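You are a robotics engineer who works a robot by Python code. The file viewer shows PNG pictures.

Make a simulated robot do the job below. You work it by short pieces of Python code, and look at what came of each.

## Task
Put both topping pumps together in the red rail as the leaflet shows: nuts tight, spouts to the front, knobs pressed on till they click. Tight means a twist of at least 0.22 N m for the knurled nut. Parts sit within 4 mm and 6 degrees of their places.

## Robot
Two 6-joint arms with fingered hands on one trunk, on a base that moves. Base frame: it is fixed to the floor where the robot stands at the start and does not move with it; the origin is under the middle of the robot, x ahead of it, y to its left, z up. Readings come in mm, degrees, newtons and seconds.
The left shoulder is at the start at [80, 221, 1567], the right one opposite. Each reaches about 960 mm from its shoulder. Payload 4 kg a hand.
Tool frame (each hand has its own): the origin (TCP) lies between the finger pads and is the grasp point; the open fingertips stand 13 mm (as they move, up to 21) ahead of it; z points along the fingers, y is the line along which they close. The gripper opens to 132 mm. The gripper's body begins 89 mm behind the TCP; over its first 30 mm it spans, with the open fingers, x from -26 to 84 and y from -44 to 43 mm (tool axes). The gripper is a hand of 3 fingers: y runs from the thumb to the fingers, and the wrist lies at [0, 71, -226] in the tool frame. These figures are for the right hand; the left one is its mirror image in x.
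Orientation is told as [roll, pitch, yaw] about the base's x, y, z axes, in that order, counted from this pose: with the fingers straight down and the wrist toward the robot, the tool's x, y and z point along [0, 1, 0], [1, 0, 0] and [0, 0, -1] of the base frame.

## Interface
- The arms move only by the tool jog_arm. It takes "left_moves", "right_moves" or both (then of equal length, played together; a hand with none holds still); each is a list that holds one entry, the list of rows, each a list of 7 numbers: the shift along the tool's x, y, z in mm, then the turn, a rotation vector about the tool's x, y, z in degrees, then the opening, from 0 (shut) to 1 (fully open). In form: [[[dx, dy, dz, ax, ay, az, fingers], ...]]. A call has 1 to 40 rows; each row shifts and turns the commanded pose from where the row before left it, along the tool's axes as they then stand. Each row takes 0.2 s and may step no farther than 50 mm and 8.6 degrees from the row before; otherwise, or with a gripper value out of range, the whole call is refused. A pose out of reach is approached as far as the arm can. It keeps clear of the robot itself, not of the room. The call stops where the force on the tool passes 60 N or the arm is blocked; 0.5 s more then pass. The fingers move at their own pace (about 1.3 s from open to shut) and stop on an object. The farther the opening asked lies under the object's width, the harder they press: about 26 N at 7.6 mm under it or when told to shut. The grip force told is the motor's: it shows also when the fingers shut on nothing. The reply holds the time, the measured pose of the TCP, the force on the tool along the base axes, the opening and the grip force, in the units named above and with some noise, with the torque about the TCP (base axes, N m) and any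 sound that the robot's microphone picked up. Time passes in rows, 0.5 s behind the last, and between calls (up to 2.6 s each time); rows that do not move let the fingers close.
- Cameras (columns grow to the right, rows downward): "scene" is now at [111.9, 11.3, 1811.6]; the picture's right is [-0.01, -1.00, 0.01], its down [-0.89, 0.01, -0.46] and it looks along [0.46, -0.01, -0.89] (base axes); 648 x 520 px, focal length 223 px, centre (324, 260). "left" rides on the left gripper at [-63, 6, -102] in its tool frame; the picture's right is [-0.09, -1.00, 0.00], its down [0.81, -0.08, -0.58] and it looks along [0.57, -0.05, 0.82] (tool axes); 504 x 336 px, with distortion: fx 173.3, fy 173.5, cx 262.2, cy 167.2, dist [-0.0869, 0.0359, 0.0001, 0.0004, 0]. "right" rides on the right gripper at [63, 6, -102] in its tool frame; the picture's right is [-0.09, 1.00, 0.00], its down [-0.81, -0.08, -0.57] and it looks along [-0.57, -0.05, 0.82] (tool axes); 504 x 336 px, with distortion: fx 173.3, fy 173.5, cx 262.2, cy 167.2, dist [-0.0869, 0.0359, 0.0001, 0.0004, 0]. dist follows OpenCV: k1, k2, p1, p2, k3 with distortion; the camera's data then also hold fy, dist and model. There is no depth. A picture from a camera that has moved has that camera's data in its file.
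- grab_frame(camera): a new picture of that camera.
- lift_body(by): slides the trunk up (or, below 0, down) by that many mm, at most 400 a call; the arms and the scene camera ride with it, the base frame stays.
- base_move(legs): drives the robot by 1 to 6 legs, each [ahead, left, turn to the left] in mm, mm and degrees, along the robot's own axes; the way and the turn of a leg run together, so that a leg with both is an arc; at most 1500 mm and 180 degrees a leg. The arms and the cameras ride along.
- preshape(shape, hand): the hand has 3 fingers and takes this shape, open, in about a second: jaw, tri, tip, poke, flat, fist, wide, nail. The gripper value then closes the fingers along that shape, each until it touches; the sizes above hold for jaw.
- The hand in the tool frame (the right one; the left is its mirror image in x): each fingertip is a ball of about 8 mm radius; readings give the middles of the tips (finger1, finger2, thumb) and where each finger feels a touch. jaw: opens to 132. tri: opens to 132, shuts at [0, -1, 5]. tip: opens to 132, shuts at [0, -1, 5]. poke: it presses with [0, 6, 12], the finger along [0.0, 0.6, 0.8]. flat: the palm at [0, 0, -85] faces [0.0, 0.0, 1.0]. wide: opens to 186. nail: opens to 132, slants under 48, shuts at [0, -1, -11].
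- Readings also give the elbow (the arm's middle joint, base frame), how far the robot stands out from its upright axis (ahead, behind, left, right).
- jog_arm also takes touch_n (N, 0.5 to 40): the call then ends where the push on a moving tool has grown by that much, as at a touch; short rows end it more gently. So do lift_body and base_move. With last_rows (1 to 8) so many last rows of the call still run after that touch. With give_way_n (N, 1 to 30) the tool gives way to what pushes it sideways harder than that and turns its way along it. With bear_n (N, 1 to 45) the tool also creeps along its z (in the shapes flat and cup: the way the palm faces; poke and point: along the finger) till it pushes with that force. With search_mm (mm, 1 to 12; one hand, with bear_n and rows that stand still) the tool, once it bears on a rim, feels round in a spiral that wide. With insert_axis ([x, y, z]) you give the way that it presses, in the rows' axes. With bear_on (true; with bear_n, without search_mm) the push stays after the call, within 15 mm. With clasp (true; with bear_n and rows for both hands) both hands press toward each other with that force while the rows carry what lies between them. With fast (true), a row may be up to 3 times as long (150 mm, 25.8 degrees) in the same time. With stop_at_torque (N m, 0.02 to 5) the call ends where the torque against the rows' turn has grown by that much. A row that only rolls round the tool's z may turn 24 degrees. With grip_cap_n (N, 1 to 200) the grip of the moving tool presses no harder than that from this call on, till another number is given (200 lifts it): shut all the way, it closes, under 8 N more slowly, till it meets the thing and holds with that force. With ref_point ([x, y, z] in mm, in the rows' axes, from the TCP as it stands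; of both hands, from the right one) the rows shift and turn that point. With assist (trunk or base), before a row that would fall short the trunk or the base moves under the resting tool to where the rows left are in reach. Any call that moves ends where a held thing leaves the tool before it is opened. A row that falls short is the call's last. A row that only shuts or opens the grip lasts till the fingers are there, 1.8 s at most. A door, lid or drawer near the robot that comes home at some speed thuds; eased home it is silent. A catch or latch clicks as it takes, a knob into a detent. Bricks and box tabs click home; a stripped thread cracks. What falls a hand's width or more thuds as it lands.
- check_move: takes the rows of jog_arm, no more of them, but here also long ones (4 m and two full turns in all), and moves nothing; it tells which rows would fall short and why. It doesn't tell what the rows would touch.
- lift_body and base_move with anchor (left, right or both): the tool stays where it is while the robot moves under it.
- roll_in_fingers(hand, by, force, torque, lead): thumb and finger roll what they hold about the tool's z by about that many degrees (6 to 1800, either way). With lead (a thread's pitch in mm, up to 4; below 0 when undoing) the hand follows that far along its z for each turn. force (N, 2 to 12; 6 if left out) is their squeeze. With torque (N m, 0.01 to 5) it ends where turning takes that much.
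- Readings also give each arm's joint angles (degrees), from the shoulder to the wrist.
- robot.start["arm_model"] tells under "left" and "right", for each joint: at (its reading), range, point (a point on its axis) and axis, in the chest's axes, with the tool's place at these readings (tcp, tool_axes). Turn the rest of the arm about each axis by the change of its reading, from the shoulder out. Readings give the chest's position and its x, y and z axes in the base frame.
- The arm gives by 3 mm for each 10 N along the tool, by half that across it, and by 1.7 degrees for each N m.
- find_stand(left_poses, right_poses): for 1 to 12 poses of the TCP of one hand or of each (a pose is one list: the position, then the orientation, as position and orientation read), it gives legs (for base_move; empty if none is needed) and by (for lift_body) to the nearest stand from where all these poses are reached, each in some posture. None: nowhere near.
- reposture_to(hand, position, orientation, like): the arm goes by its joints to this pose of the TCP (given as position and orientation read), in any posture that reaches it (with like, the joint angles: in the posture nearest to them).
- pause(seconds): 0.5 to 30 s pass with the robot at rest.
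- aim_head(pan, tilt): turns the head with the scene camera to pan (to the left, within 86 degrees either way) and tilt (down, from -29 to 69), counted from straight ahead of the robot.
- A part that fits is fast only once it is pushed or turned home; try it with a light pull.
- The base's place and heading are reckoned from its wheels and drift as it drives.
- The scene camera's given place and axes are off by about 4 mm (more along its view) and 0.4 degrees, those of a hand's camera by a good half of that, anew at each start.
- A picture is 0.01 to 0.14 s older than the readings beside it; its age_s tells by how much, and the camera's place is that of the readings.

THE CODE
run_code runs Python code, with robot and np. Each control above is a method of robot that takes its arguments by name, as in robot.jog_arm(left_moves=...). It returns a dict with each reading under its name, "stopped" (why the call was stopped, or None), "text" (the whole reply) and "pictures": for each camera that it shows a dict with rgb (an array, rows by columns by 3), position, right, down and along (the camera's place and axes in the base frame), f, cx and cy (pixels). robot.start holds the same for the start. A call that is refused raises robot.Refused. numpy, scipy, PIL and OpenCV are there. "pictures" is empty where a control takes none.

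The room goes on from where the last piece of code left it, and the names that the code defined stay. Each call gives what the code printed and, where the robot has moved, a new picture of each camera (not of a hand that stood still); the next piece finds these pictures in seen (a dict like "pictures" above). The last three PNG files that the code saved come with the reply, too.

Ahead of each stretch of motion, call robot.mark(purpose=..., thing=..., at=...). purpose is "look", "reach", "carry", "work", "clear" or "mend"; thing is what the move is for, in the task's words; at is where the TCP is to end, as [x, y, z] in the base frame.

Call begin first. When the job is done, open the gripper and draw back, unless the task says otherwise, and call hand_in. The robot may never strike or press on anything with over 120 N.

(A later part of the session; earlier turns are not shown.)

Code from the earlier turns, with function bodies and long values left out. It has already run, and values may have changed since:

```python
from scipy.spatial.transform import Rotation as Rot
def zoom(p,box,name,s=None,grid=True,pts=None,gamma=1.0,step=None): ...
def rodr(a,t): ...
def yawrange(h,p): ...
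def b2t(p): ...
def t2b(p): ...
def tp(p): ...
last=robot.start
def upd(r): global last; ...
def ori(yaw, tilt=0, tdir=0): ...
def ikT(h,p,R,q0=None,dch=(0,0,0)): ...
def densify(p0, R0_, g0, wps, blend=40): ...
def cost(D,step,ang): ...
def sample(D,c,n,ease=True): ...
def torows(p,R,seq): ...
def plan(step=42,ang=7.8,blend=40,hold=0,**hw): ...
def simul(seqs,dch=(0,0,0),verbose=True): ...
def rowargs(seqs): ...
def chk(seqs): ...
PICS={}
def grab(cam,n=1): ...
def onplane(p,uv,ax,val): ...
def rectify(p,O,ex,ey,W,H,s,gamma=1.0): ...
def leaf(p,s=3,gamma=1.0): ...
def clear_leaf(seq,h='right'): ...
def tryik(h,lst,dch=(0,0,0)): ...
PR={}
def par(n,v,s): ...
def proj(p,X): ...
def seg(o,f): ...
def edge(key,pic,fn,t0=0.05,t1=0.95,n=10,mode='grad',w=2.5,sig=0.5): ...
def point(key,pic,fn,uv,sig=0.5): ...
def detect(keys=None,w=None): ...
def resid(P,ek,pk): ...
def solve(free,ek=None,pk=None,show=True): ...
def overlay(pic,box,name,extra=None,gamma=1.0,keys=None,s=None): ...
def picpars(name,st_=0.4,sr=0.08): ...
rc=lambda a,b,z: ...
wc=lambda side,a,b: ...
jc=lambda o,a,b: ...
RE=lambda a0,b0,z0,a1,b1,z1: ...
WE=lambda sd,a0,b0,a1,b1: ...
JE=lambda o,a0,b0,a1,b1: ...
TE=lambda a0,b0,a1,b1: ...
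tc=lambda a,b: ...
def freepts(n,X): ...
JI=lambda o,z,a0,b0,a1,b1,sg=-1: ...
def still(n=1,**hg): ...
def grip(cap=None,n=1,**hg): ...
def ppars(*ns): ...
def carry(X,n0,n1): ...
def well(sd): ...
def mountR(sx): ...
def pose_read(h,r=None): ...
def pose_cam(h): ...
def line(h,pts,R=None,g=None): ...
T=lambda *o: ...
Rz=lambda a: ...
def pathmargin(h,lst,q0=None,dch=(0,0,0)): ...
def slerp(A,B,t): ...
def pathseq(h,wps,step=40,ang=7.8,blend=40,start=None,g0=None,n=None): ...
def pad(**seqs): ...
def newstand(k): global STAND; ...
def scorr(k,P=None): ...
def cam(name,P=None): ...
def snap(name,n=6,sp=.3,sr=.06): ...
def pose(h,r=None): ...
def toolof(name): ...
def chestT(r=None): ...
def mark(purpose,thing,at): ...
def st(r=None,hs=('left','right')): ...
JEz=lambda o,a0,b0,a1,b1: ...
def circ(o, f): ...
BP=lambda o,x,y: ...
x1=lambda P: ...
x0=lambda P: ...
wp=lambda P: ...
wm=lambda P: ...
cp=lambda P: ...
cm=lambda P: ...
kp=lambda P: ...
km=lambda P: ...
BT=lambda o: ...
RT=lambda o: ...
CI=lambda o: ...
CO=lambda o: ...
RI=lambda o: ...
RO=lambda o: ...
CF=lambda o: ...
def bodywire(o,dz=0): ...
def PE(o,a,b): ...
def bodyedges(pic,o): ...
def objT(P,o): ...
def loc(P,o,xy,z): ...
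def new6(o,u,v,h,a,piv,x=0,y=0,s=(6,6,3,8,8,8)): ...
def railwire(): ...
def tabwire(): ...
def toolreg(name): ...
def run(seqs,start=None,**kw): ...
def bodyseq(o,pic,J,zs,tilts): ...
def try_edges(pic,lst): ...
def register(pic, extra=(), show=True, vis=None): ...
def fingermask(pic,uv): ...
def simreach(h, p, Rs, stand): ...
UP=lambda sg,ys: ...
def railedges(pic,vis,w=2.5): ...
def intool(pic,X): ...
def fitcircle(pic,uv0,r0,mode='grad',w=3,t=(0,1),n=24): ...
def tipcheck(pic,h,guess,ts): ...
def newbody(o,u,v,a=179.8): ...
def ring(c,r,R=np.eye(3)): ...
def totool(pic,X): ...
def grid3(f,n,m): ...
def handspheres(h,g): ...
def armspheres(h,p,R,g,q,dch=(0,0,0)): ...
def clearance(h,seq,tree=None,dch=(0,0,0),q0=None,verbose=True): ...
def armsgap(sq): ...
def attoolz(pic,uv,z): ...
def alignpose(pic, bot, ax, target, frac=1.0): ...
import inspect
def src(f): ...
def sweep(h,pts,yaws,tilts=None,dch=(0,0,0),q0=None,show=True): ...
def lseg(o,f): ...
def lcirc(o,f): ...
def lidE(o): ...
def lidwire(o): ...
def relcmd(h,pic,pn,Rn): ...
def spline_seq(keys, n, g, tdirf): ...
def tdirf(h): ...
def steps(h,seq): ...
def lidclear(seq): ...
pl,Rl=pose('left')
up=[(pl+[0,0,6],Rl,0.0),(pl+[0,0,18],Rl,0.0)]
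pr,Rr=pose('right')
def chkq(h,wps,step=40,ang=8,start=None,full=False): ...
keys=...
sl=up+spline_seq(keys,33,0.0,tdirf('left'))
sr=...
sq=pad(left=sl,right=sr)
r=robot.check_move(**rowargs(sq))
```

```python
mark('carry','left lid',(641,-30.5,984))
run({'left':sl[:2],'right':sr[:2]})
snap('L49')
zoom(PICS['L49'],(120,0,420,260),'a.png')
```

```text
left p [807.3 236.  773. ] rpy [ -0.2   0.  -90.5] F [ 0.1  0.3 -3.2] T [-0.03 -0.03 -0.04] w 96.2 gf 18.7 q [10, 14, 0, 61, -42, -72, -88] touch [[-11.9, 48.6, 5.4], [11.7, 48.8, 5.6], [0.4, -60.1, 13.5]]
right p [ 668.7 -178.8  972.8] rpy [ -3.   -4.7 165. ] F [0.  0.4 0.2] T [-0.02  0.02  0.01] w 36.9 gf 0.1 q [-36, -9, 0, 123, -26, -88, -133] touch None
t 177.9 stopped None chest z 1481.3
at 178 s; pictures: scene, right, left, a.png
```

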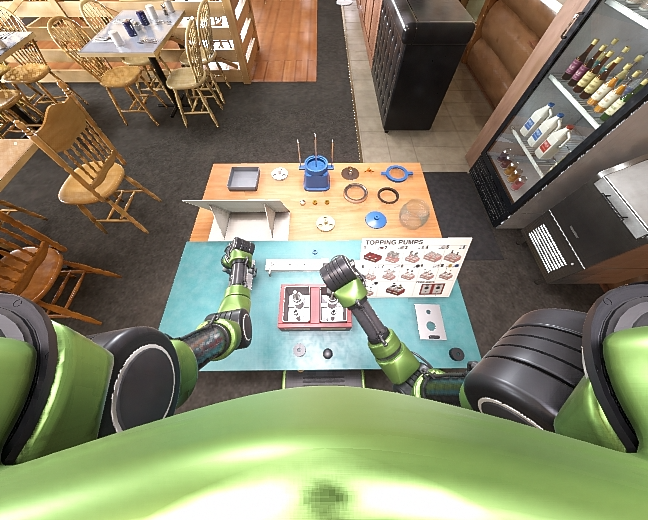

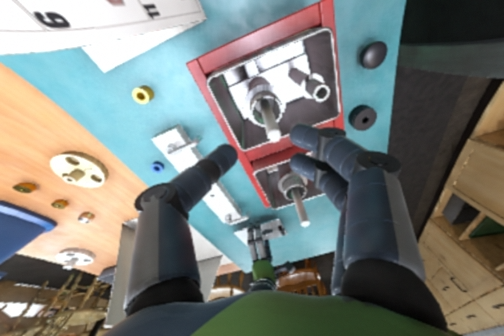

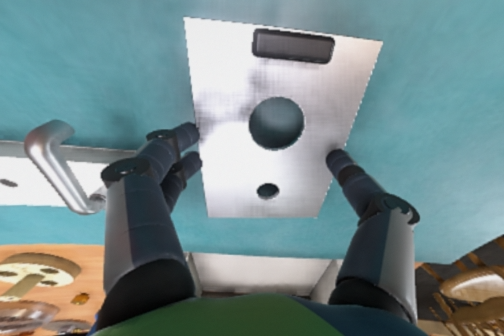

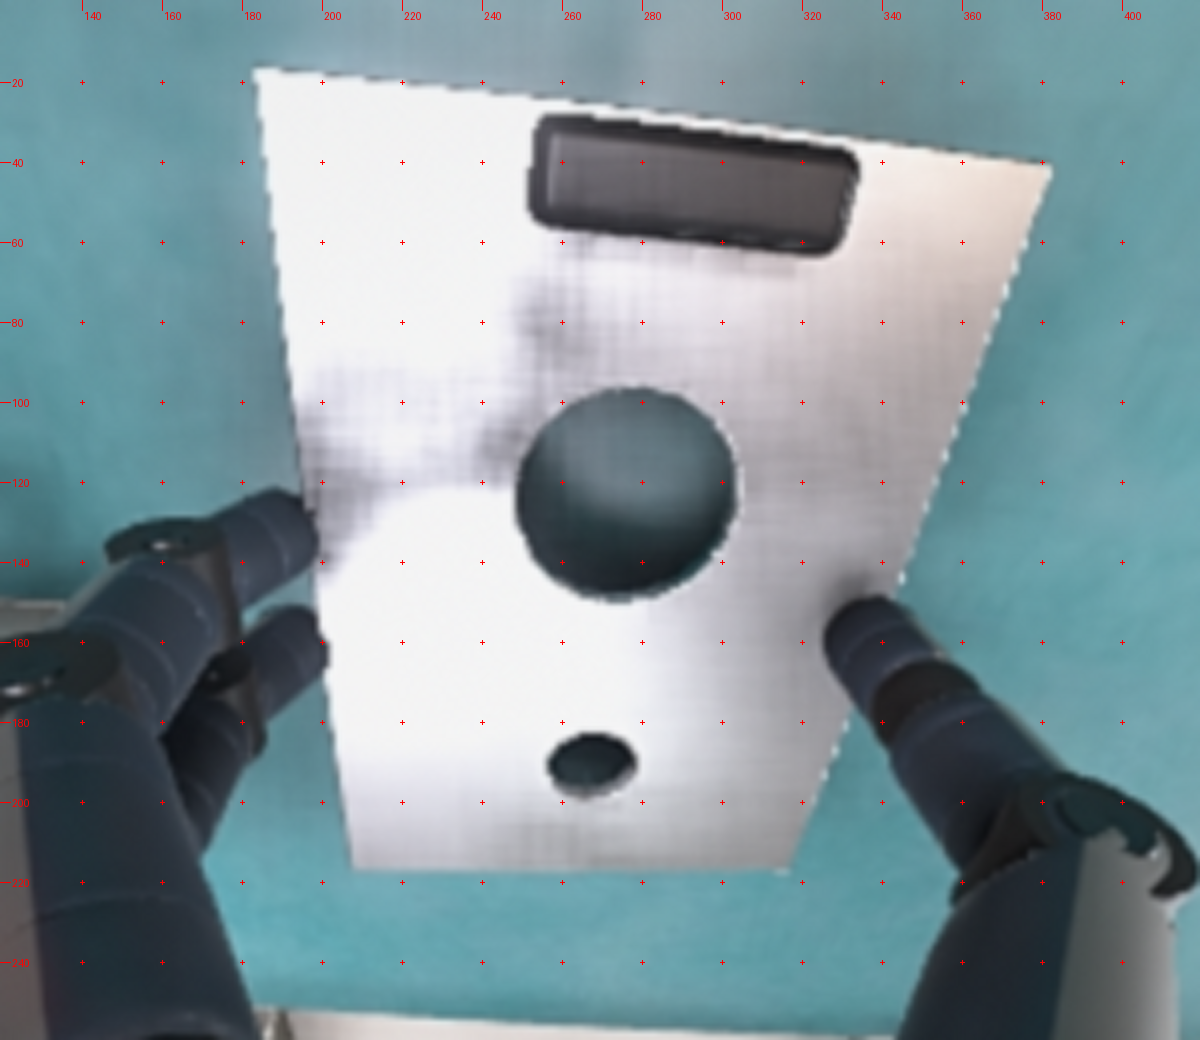

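```python
pl,Rl=pose('left')
def rx(a): return Rot.from_rotvec([np.radians(a),0,0]).as_matrix()
mark('mend','left lid',pl+[0,0,-14])
sq={'left':[(pl+[0,0,-3],Rl@rx(1.4),0.0),(pl+[0,0,-6],Rl@rx(2.8),0.0),(pl+[0,0,-9],Rl@rx(4.0),0.0)]+[(pl+[0,0,-9-1.5*i],Rl@rx(4.0),0.0) for i in range(1,5)]}
run(sq,touch_n=2)
print(last['left_fingertips'],last['left_touch'],last['text'][:200])
snap('L50')
zoom(PICS['L50'],(120,0,420,260),'a.png')
```

```text
left p [808.1 236.7 760.3] rpy [ -0.3   4.  -90.4] F [-0.2 -0.4 -1.6] T [-0.01  0.01  0.02] w 95.4 gf 18.1 q [8, 16, 0, 56, -47, -71, -83] touch [[-12.7, 48.6, 6.3], [10.7, 47.9, 5.6], [0.3, -61.2, 13.4]]
t 180.2 stopped stopped in row 7 (left hand): the force on the tool changed by as much as was asked; the commanded pose now lies on the row's line, as far along as the tool got chest z 1481.3
[[-12.4, 53.5, 6.9], [11.7, 54.1, 5.9], [0.9, -55.7, 4.7]] [[-12.7, 48.6, 6.3], [10.7, 47.9, 5.6], [0.3, -61.2, 13.4]] t: 180.2
left_position: [709.5, 455.1, 759.5]
left_orientation: [-0.3, 3.9, -73.9]
left_force: [-0.1, -0.4, -1.6]
left_torque: [-0.01, 0.01, 0.02]
left_grip_width: 95.4
left_gripper_force: 18.1
left_s
at 180 s; pictures: scene, left, a.png
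```

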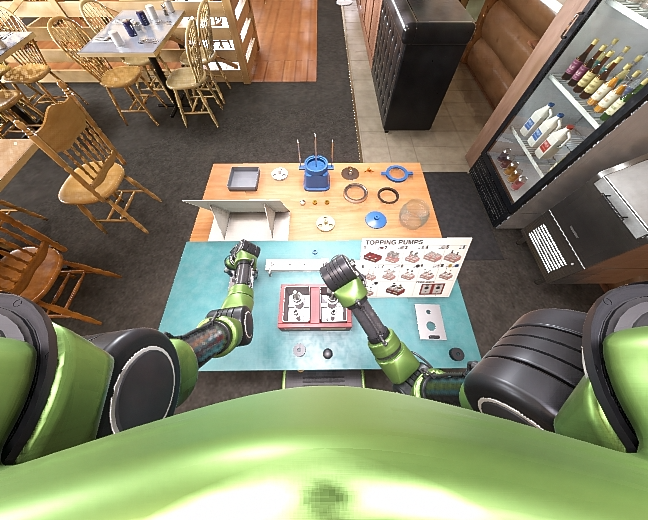

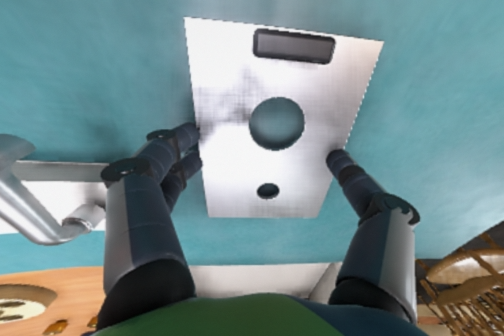

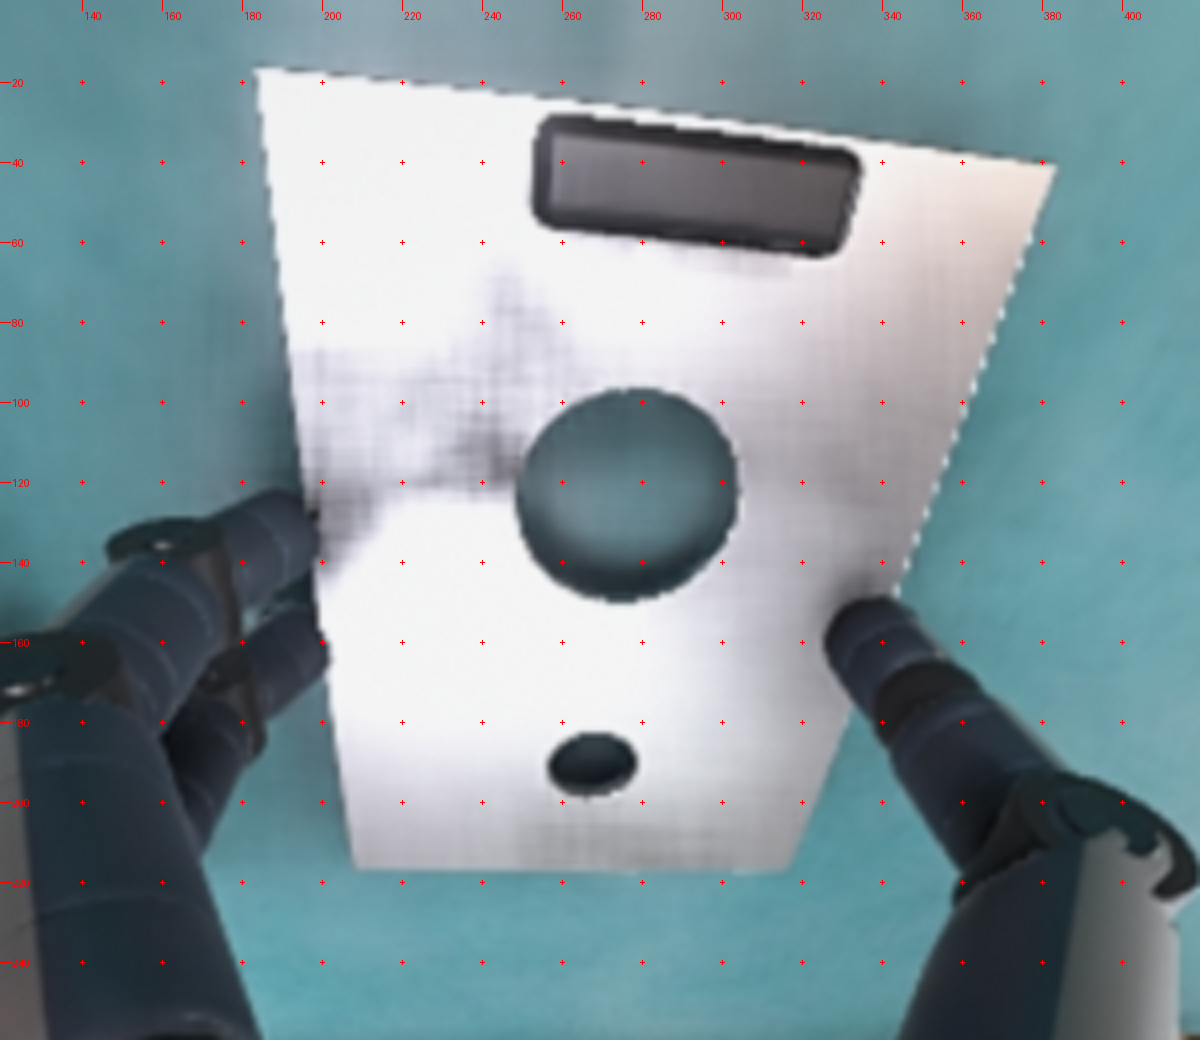

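```python
pl,Rl=pose('left')
R2=ori(-90.4)@rx(-1.2)
p2=pl+[0,5.5,-2]
sq={'left':[(pl,Rl,1.0),(pl+[0,3,0],slerp(Rl,R2,0.5),1.0),(p2,R2,1.0)]}
run(sq)
pl,Rl=pose('left')
run(line('left',[(pl+[0,0,-7],1.0)]),touch_n=2)
print(last['left_fingertips'],last['left_touch'])
snap('L51')
zoom(PICS['L51'],(120,0,420,260),'a.png')
```

```text
left p [808.9 241.4 758.5] rpy [  0.4  -1.2 -90.4] F [ 0.1 -0.2  0.3] T [-0.04  0.   -0.01] w 130.7 gf 0.1 q [11, 16, 0, 57, -41, -69, -87] touch None
t 182.2 stopped None chest z 1481.3
left p [808.2 242.2 753.1] rpy [  0.4  -1.  -90.3] F [ 0.5 -0.7  2.3] T [ 0.1  -0.02  0.01] w 131.6 gf 0.1 q [11, 16, 0, 55, -42, -68, -86] touch [None, None, [-0.1, -75.1, 11.8]]
t 184.5 stopped stopped in row 7 (left hand): the force on the tool changed by as much as was asked; the commanded pose now lies on the row's line, as far along as the tool got chest z 1481.3
[[-11.7, 74.7, 5.5], [12.1, 73.5, 5.5], [-0.1, -74.8, 4.6]] [None, None, [-0.1, -75.1, 11.8]]
at 184 s; pictures: scene, left, a.png
```

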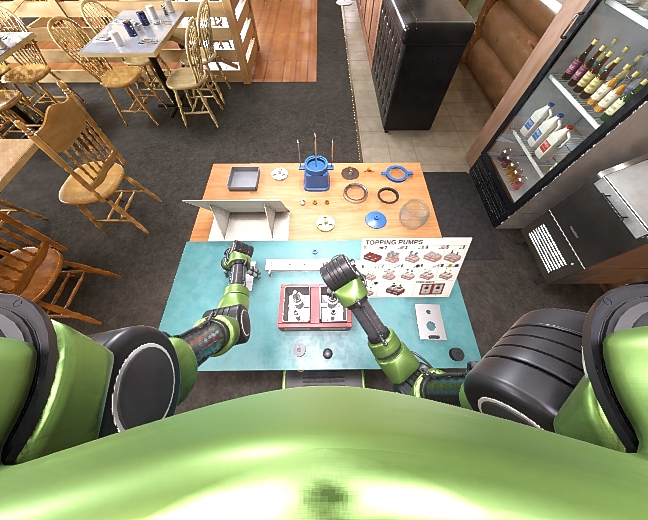

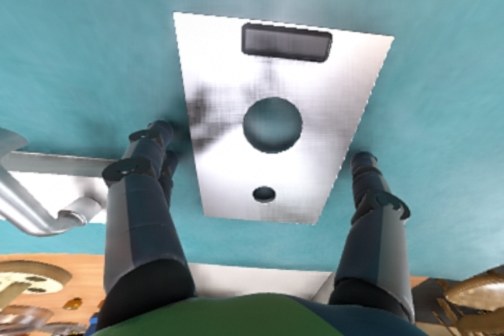

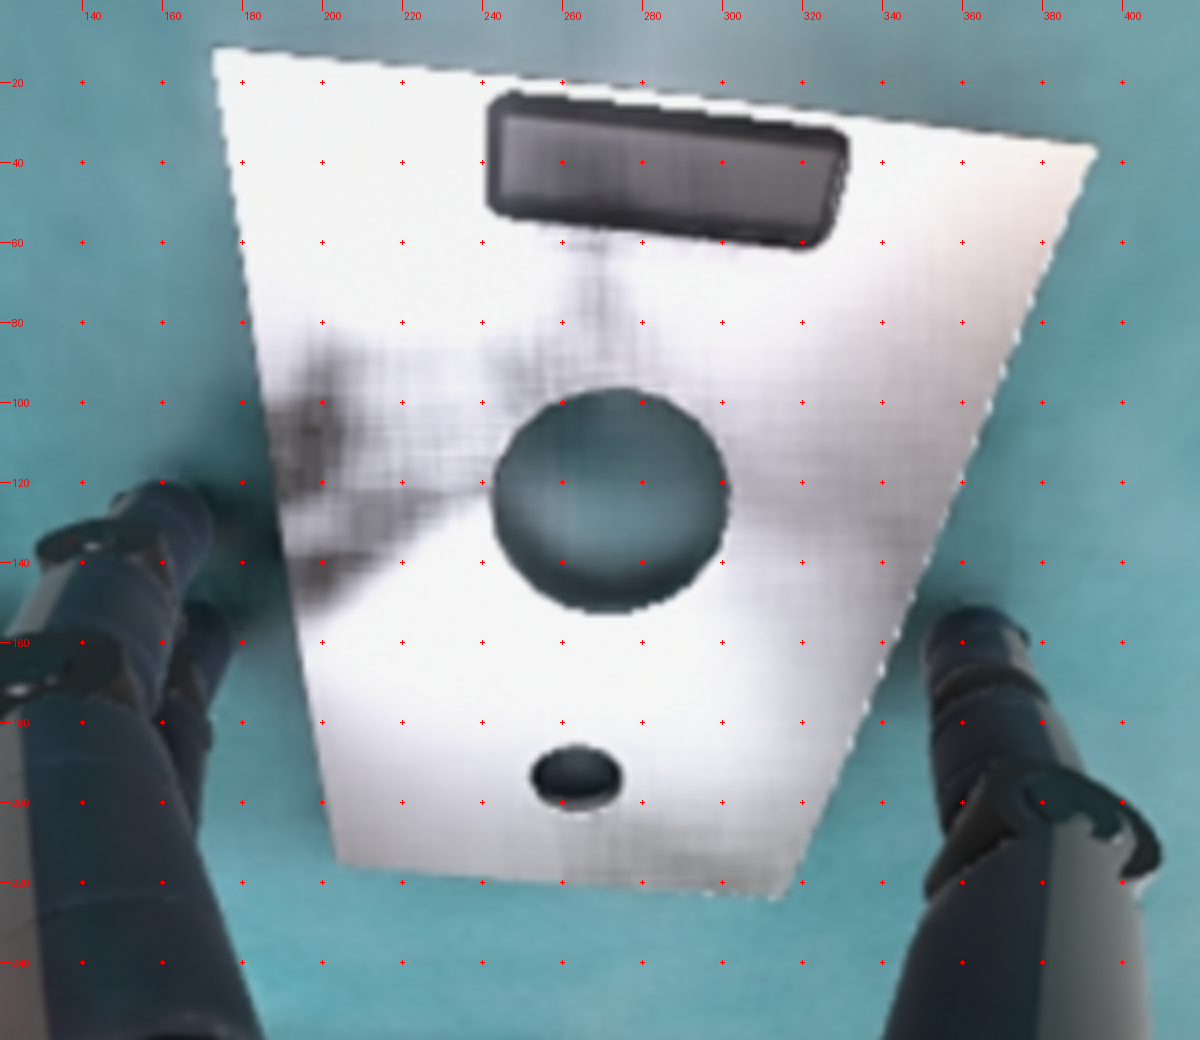

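```python
mark('reach','left lid',pose('left')[0])
grip(cap=18,left=0.0)
snap('L52')
zoom(PICS['L52'],(120,0,420,260),'a.png')
```

```text
left p [808.1 242.  752.9] rpy [  0.4  -1.  -90.3] F [0.3 0.5 0.9] T [ 0.09 -0.01 -0.01] w 103.4 gf 17.5 q [11, 16, 0, 55, -42, -68, -86] touch [[-12.3, 54.8, 5.4], [12.0, 54.7, 4.8], [1.1, -56.3, 3.0]]
t 186.5 stopped None chest z 1481.3
left tips [[-12.2, 59.6, 4.7], [11.8, 59.7, 4.9], [0.3, -61.4, 3.5]]
at 186 s; pictures: scene, left, a.png
```

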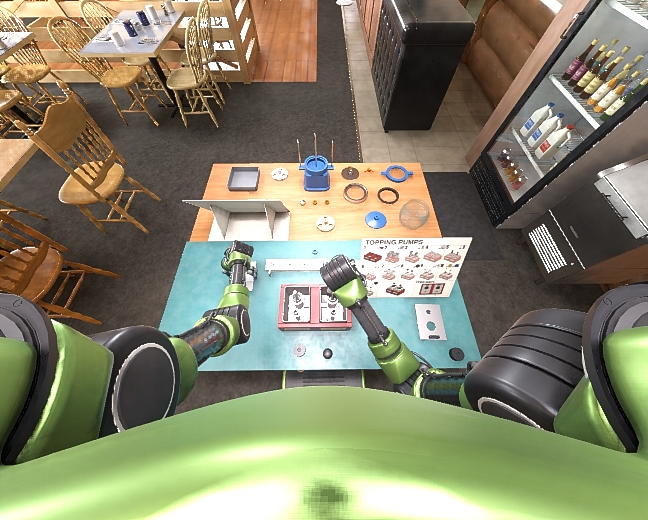

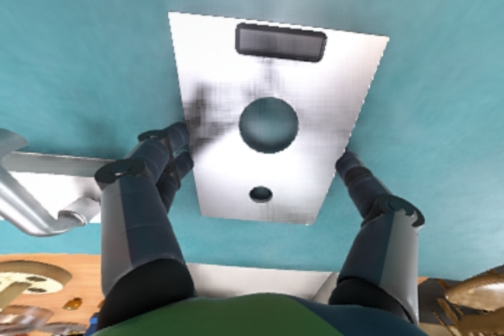

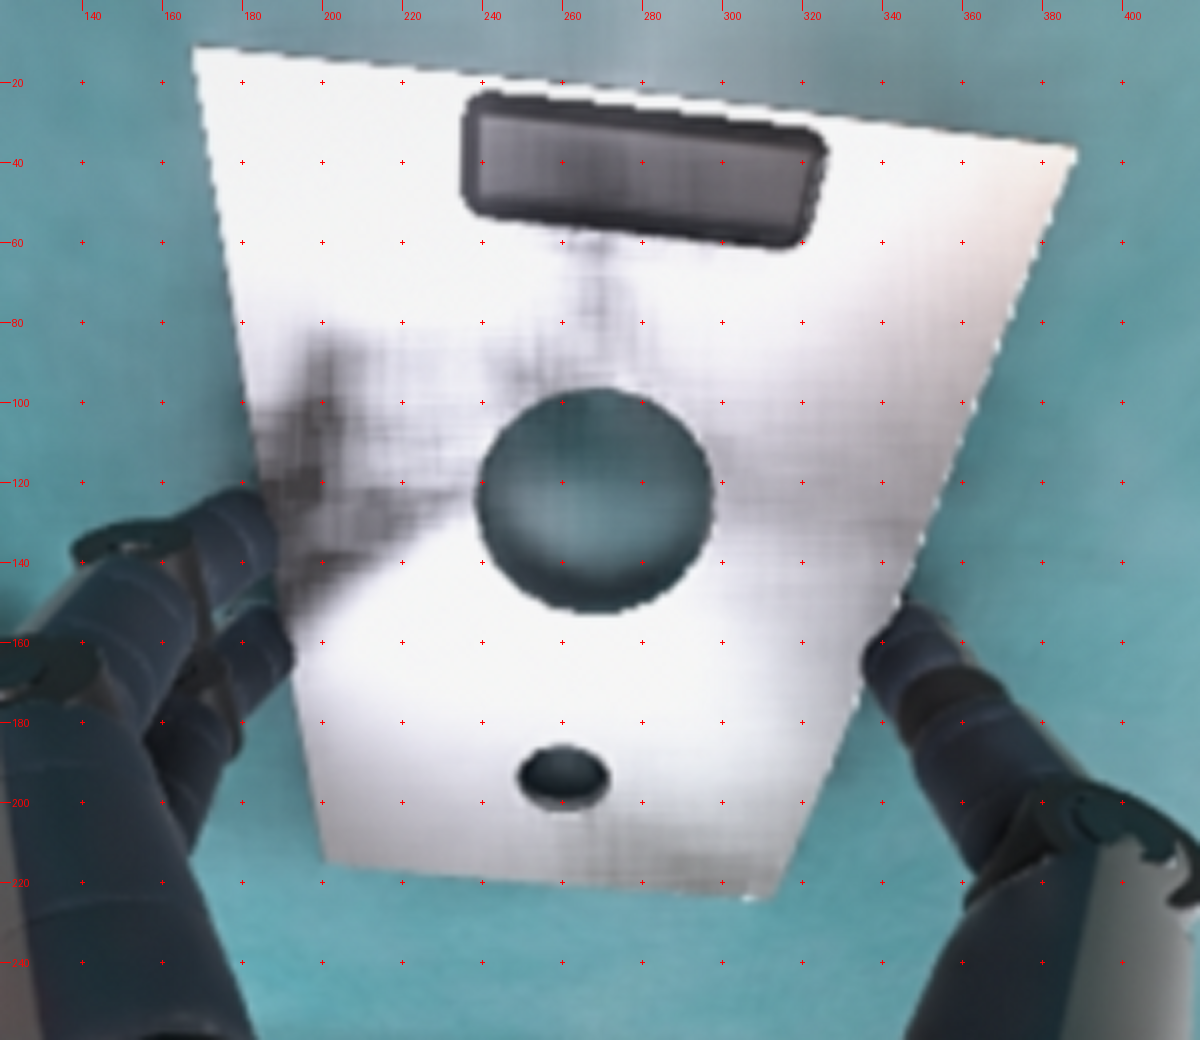

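```python
pl,Rl=pose('left')
mark('carry','left lid',(641,-30.5,984))
run({'left':[(pl+[0,0,3],Rl,0.0),(pl+[0,0,8],Rl,0.0),(pl+[0,0,16],Rl,0.0)]})
print(last['left_fingertips'],last['left_touch'])
snap('L53')
zoom(PICS['L53'],(120,0,420,260),'a.png')
```

```text
left p [807.8 243.  769.1] rpy [  0.3  -1.1 -90.3] F [-0.  -0.1 -1.8] T [ 0.03 -0.03  0.01] w 103.5 gf 18.1 q [11, 15, 0, 60, -41, -70, -89] touch [[-11.9, 54.2, 5.2], [12.2, 55.1, 5.3], [0.3, -54.6, 2.7]]
t 187.6 stopped None chest z 1481.3
[[-12.2, 59.6, 4.7], [11.8, 59.7, 4.9], [0.3, -61.4, 3.5]] [[-11.9, 54.2, 5.2], [12.2, 55.1, 5.3], [0.3, -54.6, 2.7]]
at 188 s; pictures: scene, left, a.png
```

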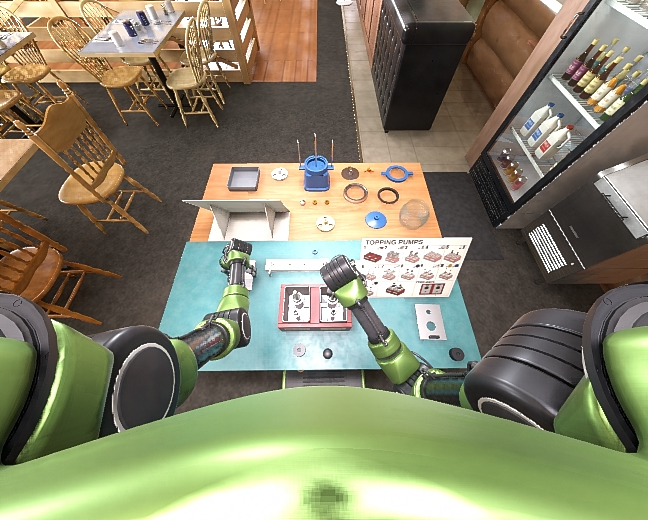

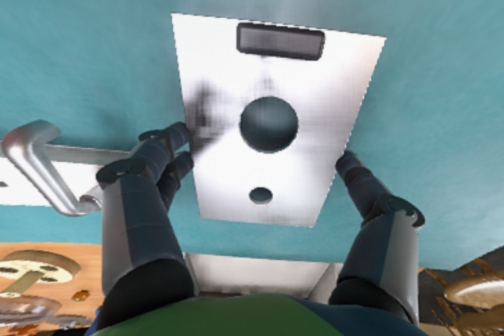

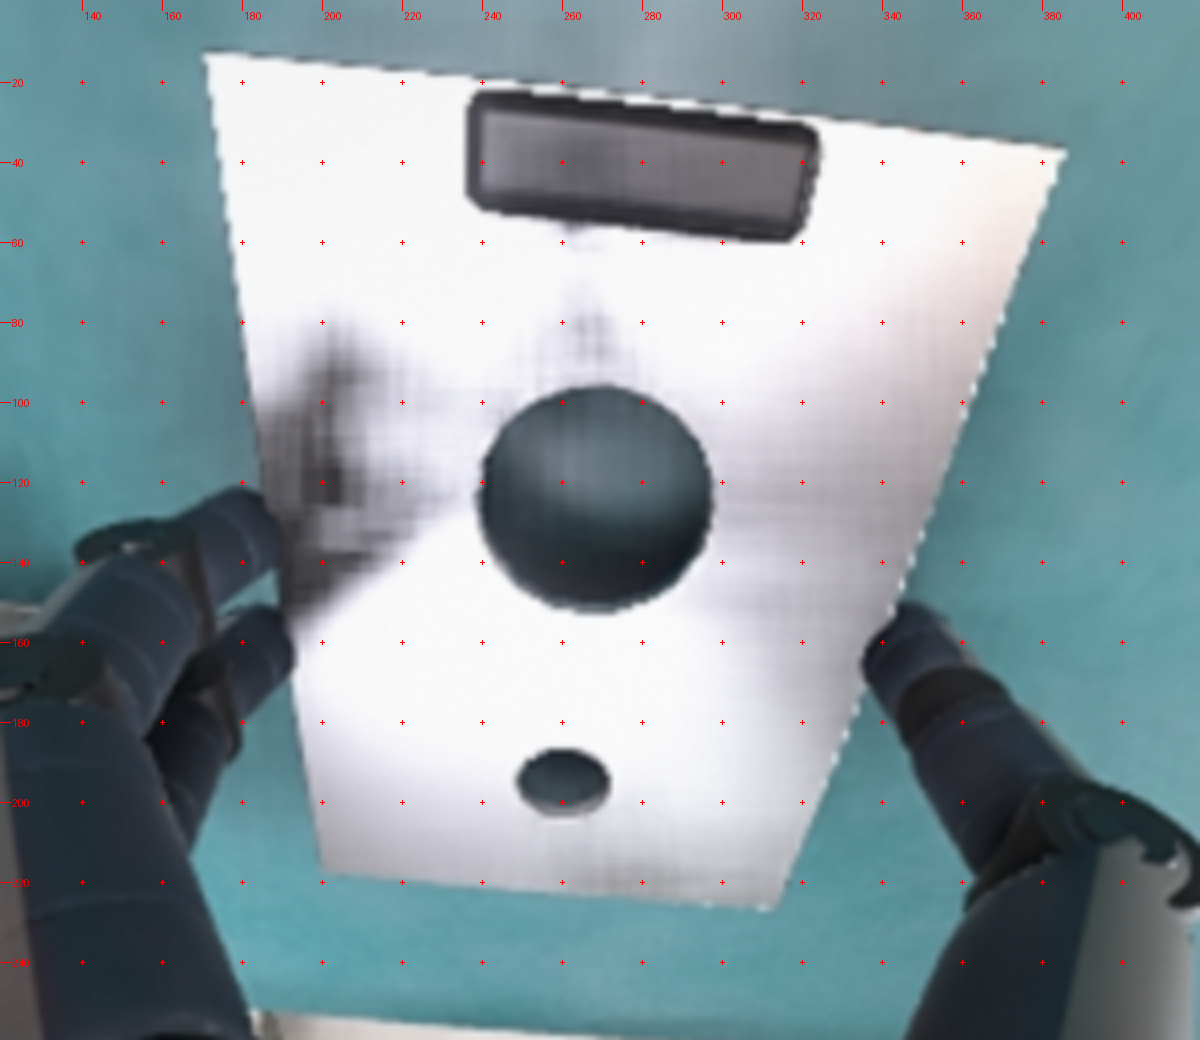

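```python
pl,Rl=pose('left'); pr,Rr=pose('right')
keys=[(0,*pl,-90.4,0),(0.1,805,240,800,-80,0),(0.3,795,235,828,-36,16),(0.5,778,220,868,8,29),(0.7,738,170,933,52,29),(0.86,685,70,986,80,15),(1,641,-30.5,984,90,0)]
sl=[(p,R@rx(-1.0),g) for p,R,g in spline_seq(keys,35,0.0,tdirf('left'))]
sr=pathseq('right',[((672,-260,985),ori(150),0.5),((660,-500,900),ori(105),1.0),((585,-596,840),ori(88),1.0)],step=25,ang=5)
sq=pad(left=sl,right=sr)
simul(sq); print(steps('left',sl).max(0))
r=robot.check_move(**rowargs(sq)); print(r['text'][:200])
if 'every row' in r['text']:
    run(sq)
    print(last['left_fingertips'],last['left_touch'])
    snap('L54');snap('R54');snap('S54')
    zoom(PICS['L54'],(120,0,420,260),'a.png');zoom(PICS['R54'],(150,0,400,230),'b.png')
```

```text
left rows 35 min margin 3.4 at 27 [18, -10, 0, 122, 39, -112, 62] max err 0.0 end [-8, -11, 0, 126, 40, -104, 112]
right rows 35 min margin 21.5 at 4 [-25, -13, 0, 126, -34, -90, -127] max err 0.0 end [35, -15, 0, 105, -36, -70, -116]
[24.88  7.67]
every row is in reach
left fingertips at the last pose, as now bent (base frame): [[620.0, 213.0, 981.0], [597.0, 206.0, 981.0], [643.0, 93.0, 980.0]]
right fingertips at the last pose, as now bent (b
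left p [641.7 -30.9 984.3] rpy [ 0.2 -0.9 89.7] F [-0.   0.2 -1.6] T [ 0.03  0.05 -0.03] w 103.5 gf 18.5 q [-10, -13, 0, 127, 40, -102, 113] touch [[-11.9, 55.2, 5.0], [10.8, 55.0, 5.4], [0.7, -54.9, 2.3]]
right p [ 584.3 -597.5  839.2] rpy [-0.1  0.1 88.2] F [-0.3 -0.1  0.3] T [0.02 0.   0.  ] w 131.6 gf 0.1 q [37, -15, 0, 105, -34, -67, -118] touch None
t 195.8 stopped None chest z 1481.8
[[-12.2, 59.6, 4.7], [11.8, 59.7, 4.9], [0.3, -61.4, 3.5]] [[-11.9, 55.2, 5.0], [10.8, 55.0, 5.4], [0.7, -54.9, 2.3]]
at 196 s; pictures: scene, right, left, a.png, b.png
```

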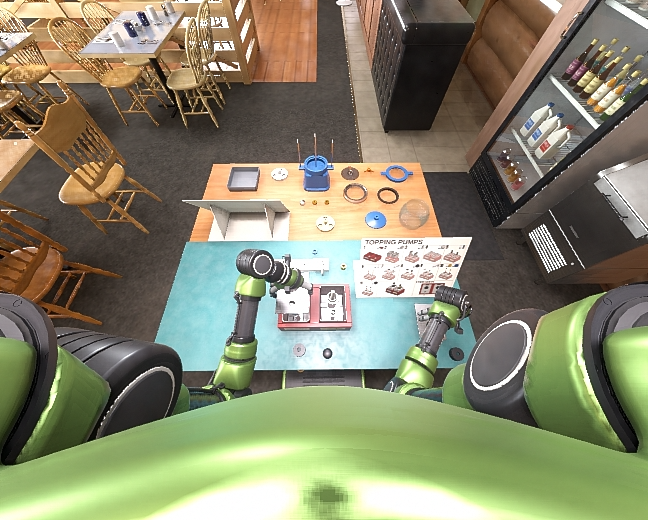

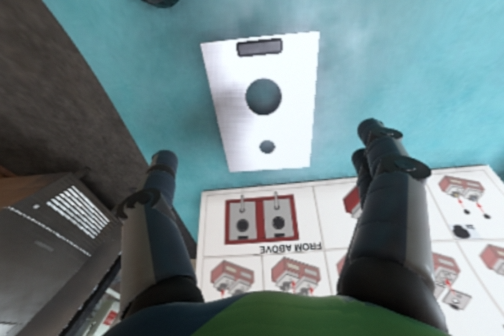

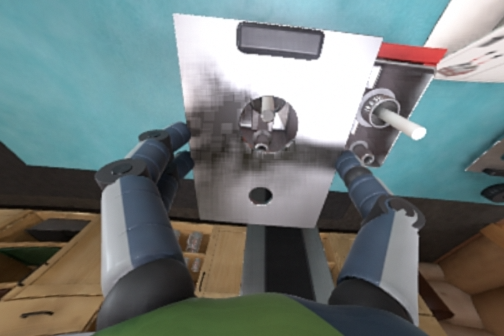

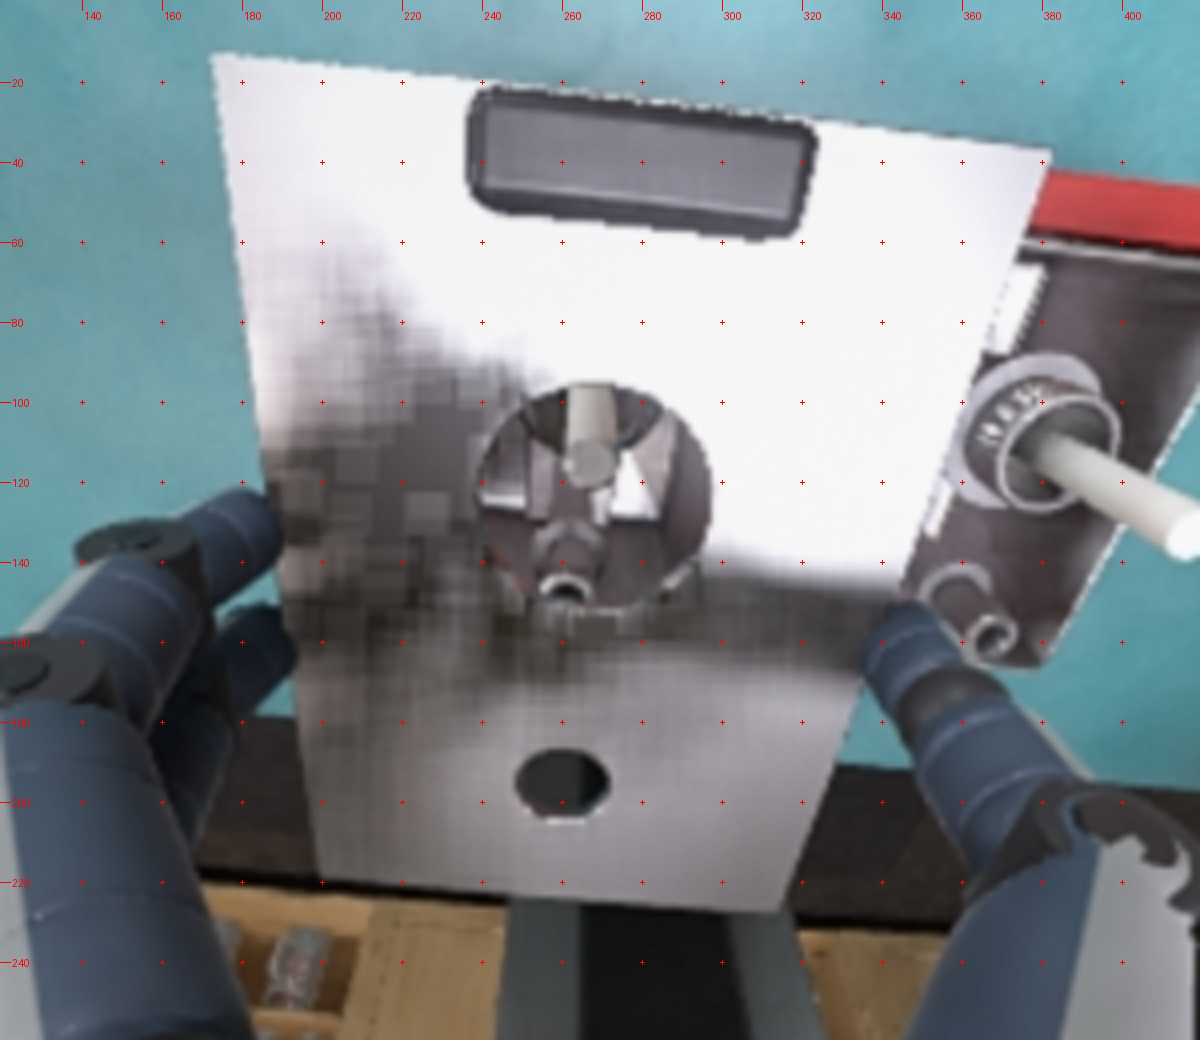

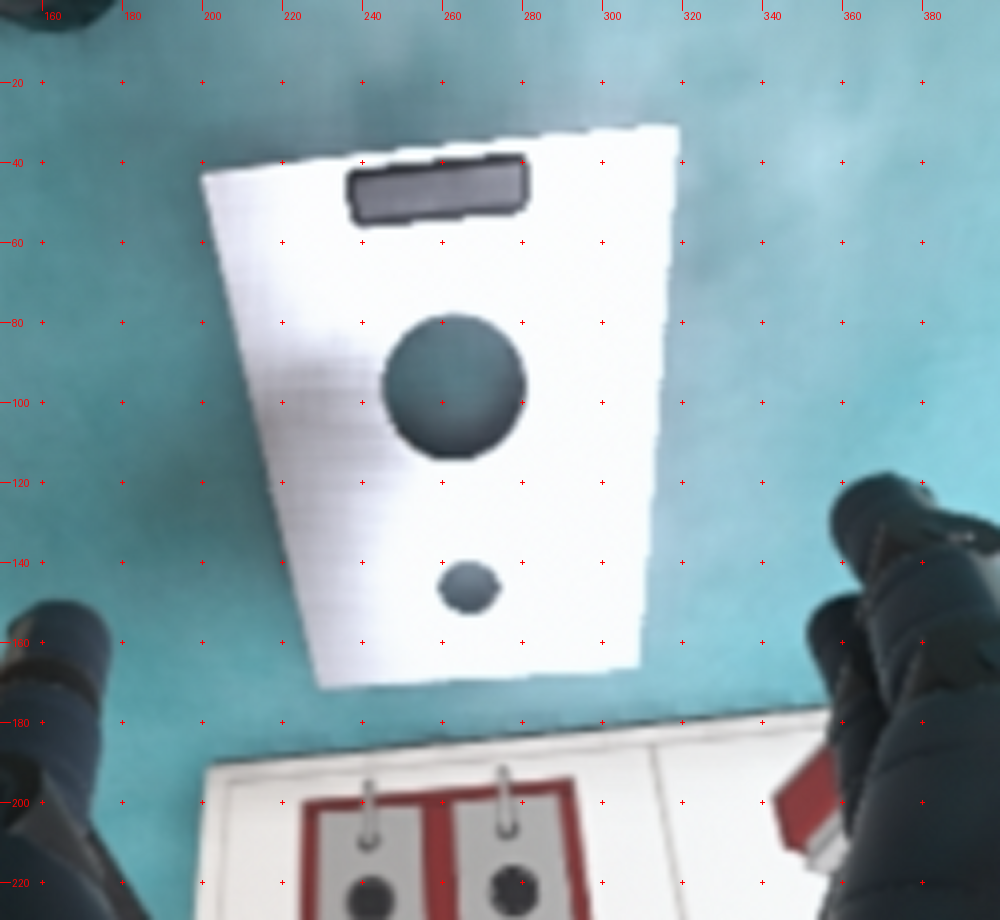

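```python
def fitlid(o,pic,init,ws=(6,4,3,2,2),skip=(),free='uvhaxy'):
    new6(o,*init[:4],0,init[4],init[5],s=(15,15,10,10,10,10))
    E=lidE(o)
    lst=[(E[0],.03,.25,4,'grad',3),(E[0],.75,.97,4,'grad',3),(E[1],.03,.28,5,'grad',3),(E[1],.68,.97,5,'grad',3),(E[2],.05,.95,8,'grad',3),(E[3],.03,.32,5,'grad',3),(E[3],.72,.97,5,'grad',3),(E[4],0,.94,16,'grad',3),(E[5],0,.9,10,'grad',3)]
    ks=try_edges(pic,[l for i,l in enumerate(lst) if i not in skip])
    for i,w in enumerate(ws):
        detect(ks,w=w); solve([o+c for c in free],ks,[],show=(i==len(ws)-1))
    return ks
k54=fitlid('EL','L54',(661.5,-30,981,180,0,-3))
overlay('L54',(150,0,470,250),'a.png',extra=lidwire('EL')+list(railwire())+[RI('BL')(PR,np.linspace(0,1,30)),RI('BR')(PR,np.linspace(0,1,30)),CI('BR')(PR,np.linspace(0,1,30)),CI('BL')(PR,np.linspace(0,1,30))],keys=k54)
zoom(PICS['S54'],(260,260,370,345),'b.png')
```

```text
ELu=662.87±0.07  ELv=-32.03±0.10  ELh=980.25±0.13  ELa=179.67±0.07  ELx=0.19±0.23  ELy=-3.48±0.13
rms px {'L54_7x': 0.71}
at 196 s; pictures: a.png, b.png
```

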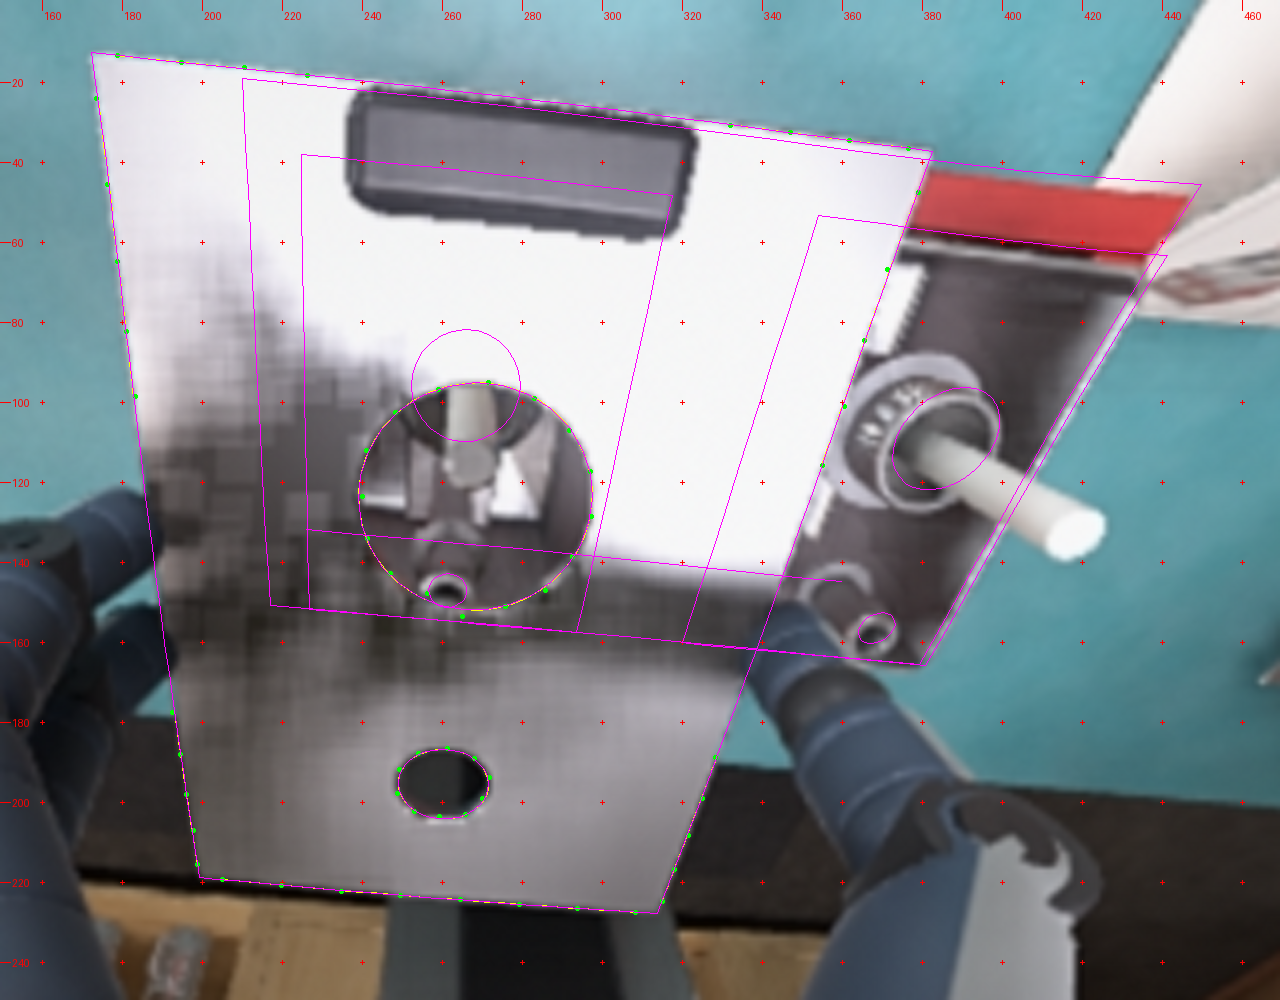

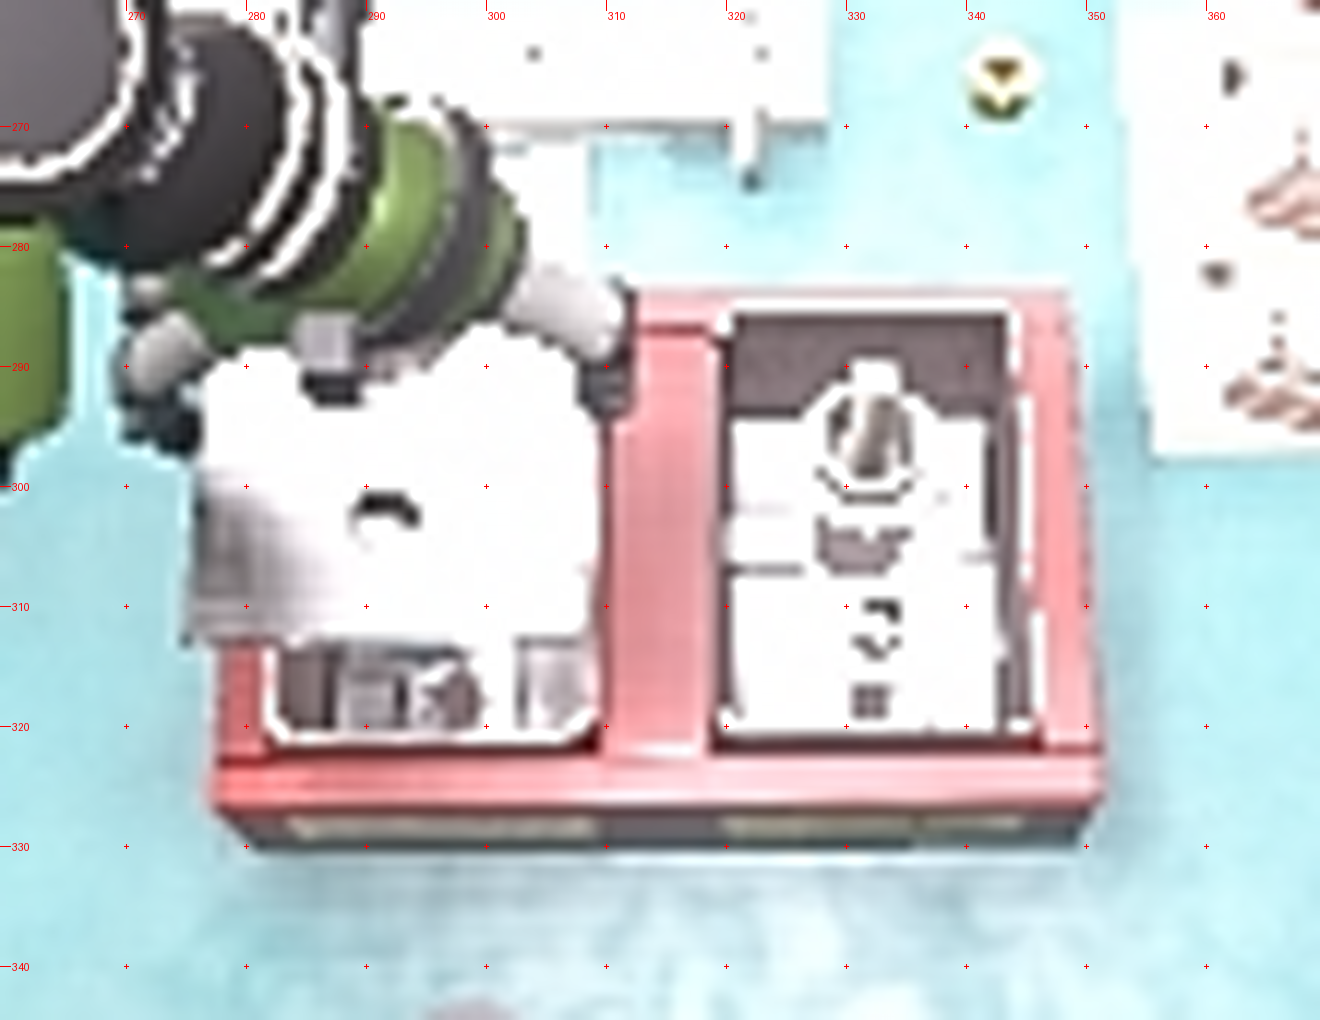

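```python
def RM(o): return lcirc(o,lambda P:(P['rix'],0,P['riz']-0.0,(P['rri']+P['rro'])/2))
def CM(o): return lcirc(o,lambda P:(0,0,P['btz'],(P['bri']+P['bro'])/2))
print(RI('BL')(PR,np.array([0.,.25])),RM('BL')(PR,np.array([0.,.25])))
for k in ppars('L44'): PR[k]=PR[k.replace('L44','L42')]
ka=railedges('L44',[(0,.02,.4,8),(3,.05,.95,10),(2,.02,.3,8),(4,.15,.85,8),(6,.15,.85,8)],3)
kb=try_edges('L44',[(RM('BL'),0,.92,12,'ridge',2),(CM('BL'),0,.95,20,'ridge',2)])
for w in (4,3,2): detect(ka,w=w); solve(ppars('L44'),ka,[],show=False)
for w in (3,2,2): detect(kb,w=w); solve(ppars('L44')+['BLu','BLv','BLa'],ka+kb,[],show=(w==2))
print({k:round(PR[k],2) for k in ppars('L44')})
overlay('L44',(160,0,380,200),'a.png',keys=ka+kb)
for k in ppars('R48'): PR[k]=PR[k.replace('R48','R46')]
ka=railedges('R48',[(0,.6,.98,8),(1,.05,.7,10),(2,.7,.98,8),(8,.15,.85,8),(10,.15,.85,8)],3)
kb=try_edges('R48',[(RM('BR'),0,.92,12,'ridge',2),(CM('BR'),0,.95,20,'ridge',2)])
for w in (4,3,2): detect(ka,w=w); solve(ppars('R48'),ka,[],show=False)
for w in (3,2,2): detect(kb,w=w); solve(ppars('R48')+['BRu','BRv','BRa'],ka+kb,[],show=(w==2))
print({k:round(PR[k],2) for k in ppars('R48')})
overlay('R48',(160,0,380,200),'b.png',keys=ka+kb)
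```

```text
[[594.05 -30.75 893.49]
 [600.11 -36.76 893.49]] [[592.6  -30.75 893.49]
 [600.11 -38.21 893.49]]
BLu=660.37±0.18  BLv=-31.91±0.25  BLa=179.48±0.27
rms px {'L44_5x': 0.5}
BLu=660.37±0.18  BLv=-31.89±0.25  BLa=179.49±0.27
rms px {}
{'L44_t0': 0.68, 'L44_t1': -0.17, 'L44_t2': -0.56, 'L44_r0': -0.01, 'L44_r1': 0.08, 'L44_r2': 0.06}
BRu=658.96±0.17  BRv=-172.36±0.25  BRa=180.90±0.28
rms px {'R48_4x': 0.75, 'R48_6x': 0.6}
BRu=658.95±0.18  BRv=-172.29±0.25  BRa=180.96±0.27
rms px {'R48_4x': 0.76}
{'R48_t0': 1.58, 'R48_t1': -0.17, 'R48_t2': -0.17, 'R48_r0': -0.06, 'R48_r1': -0.21, 'R48_r2': -0.09}
at 196 s; pictures: a.png, b.png
```

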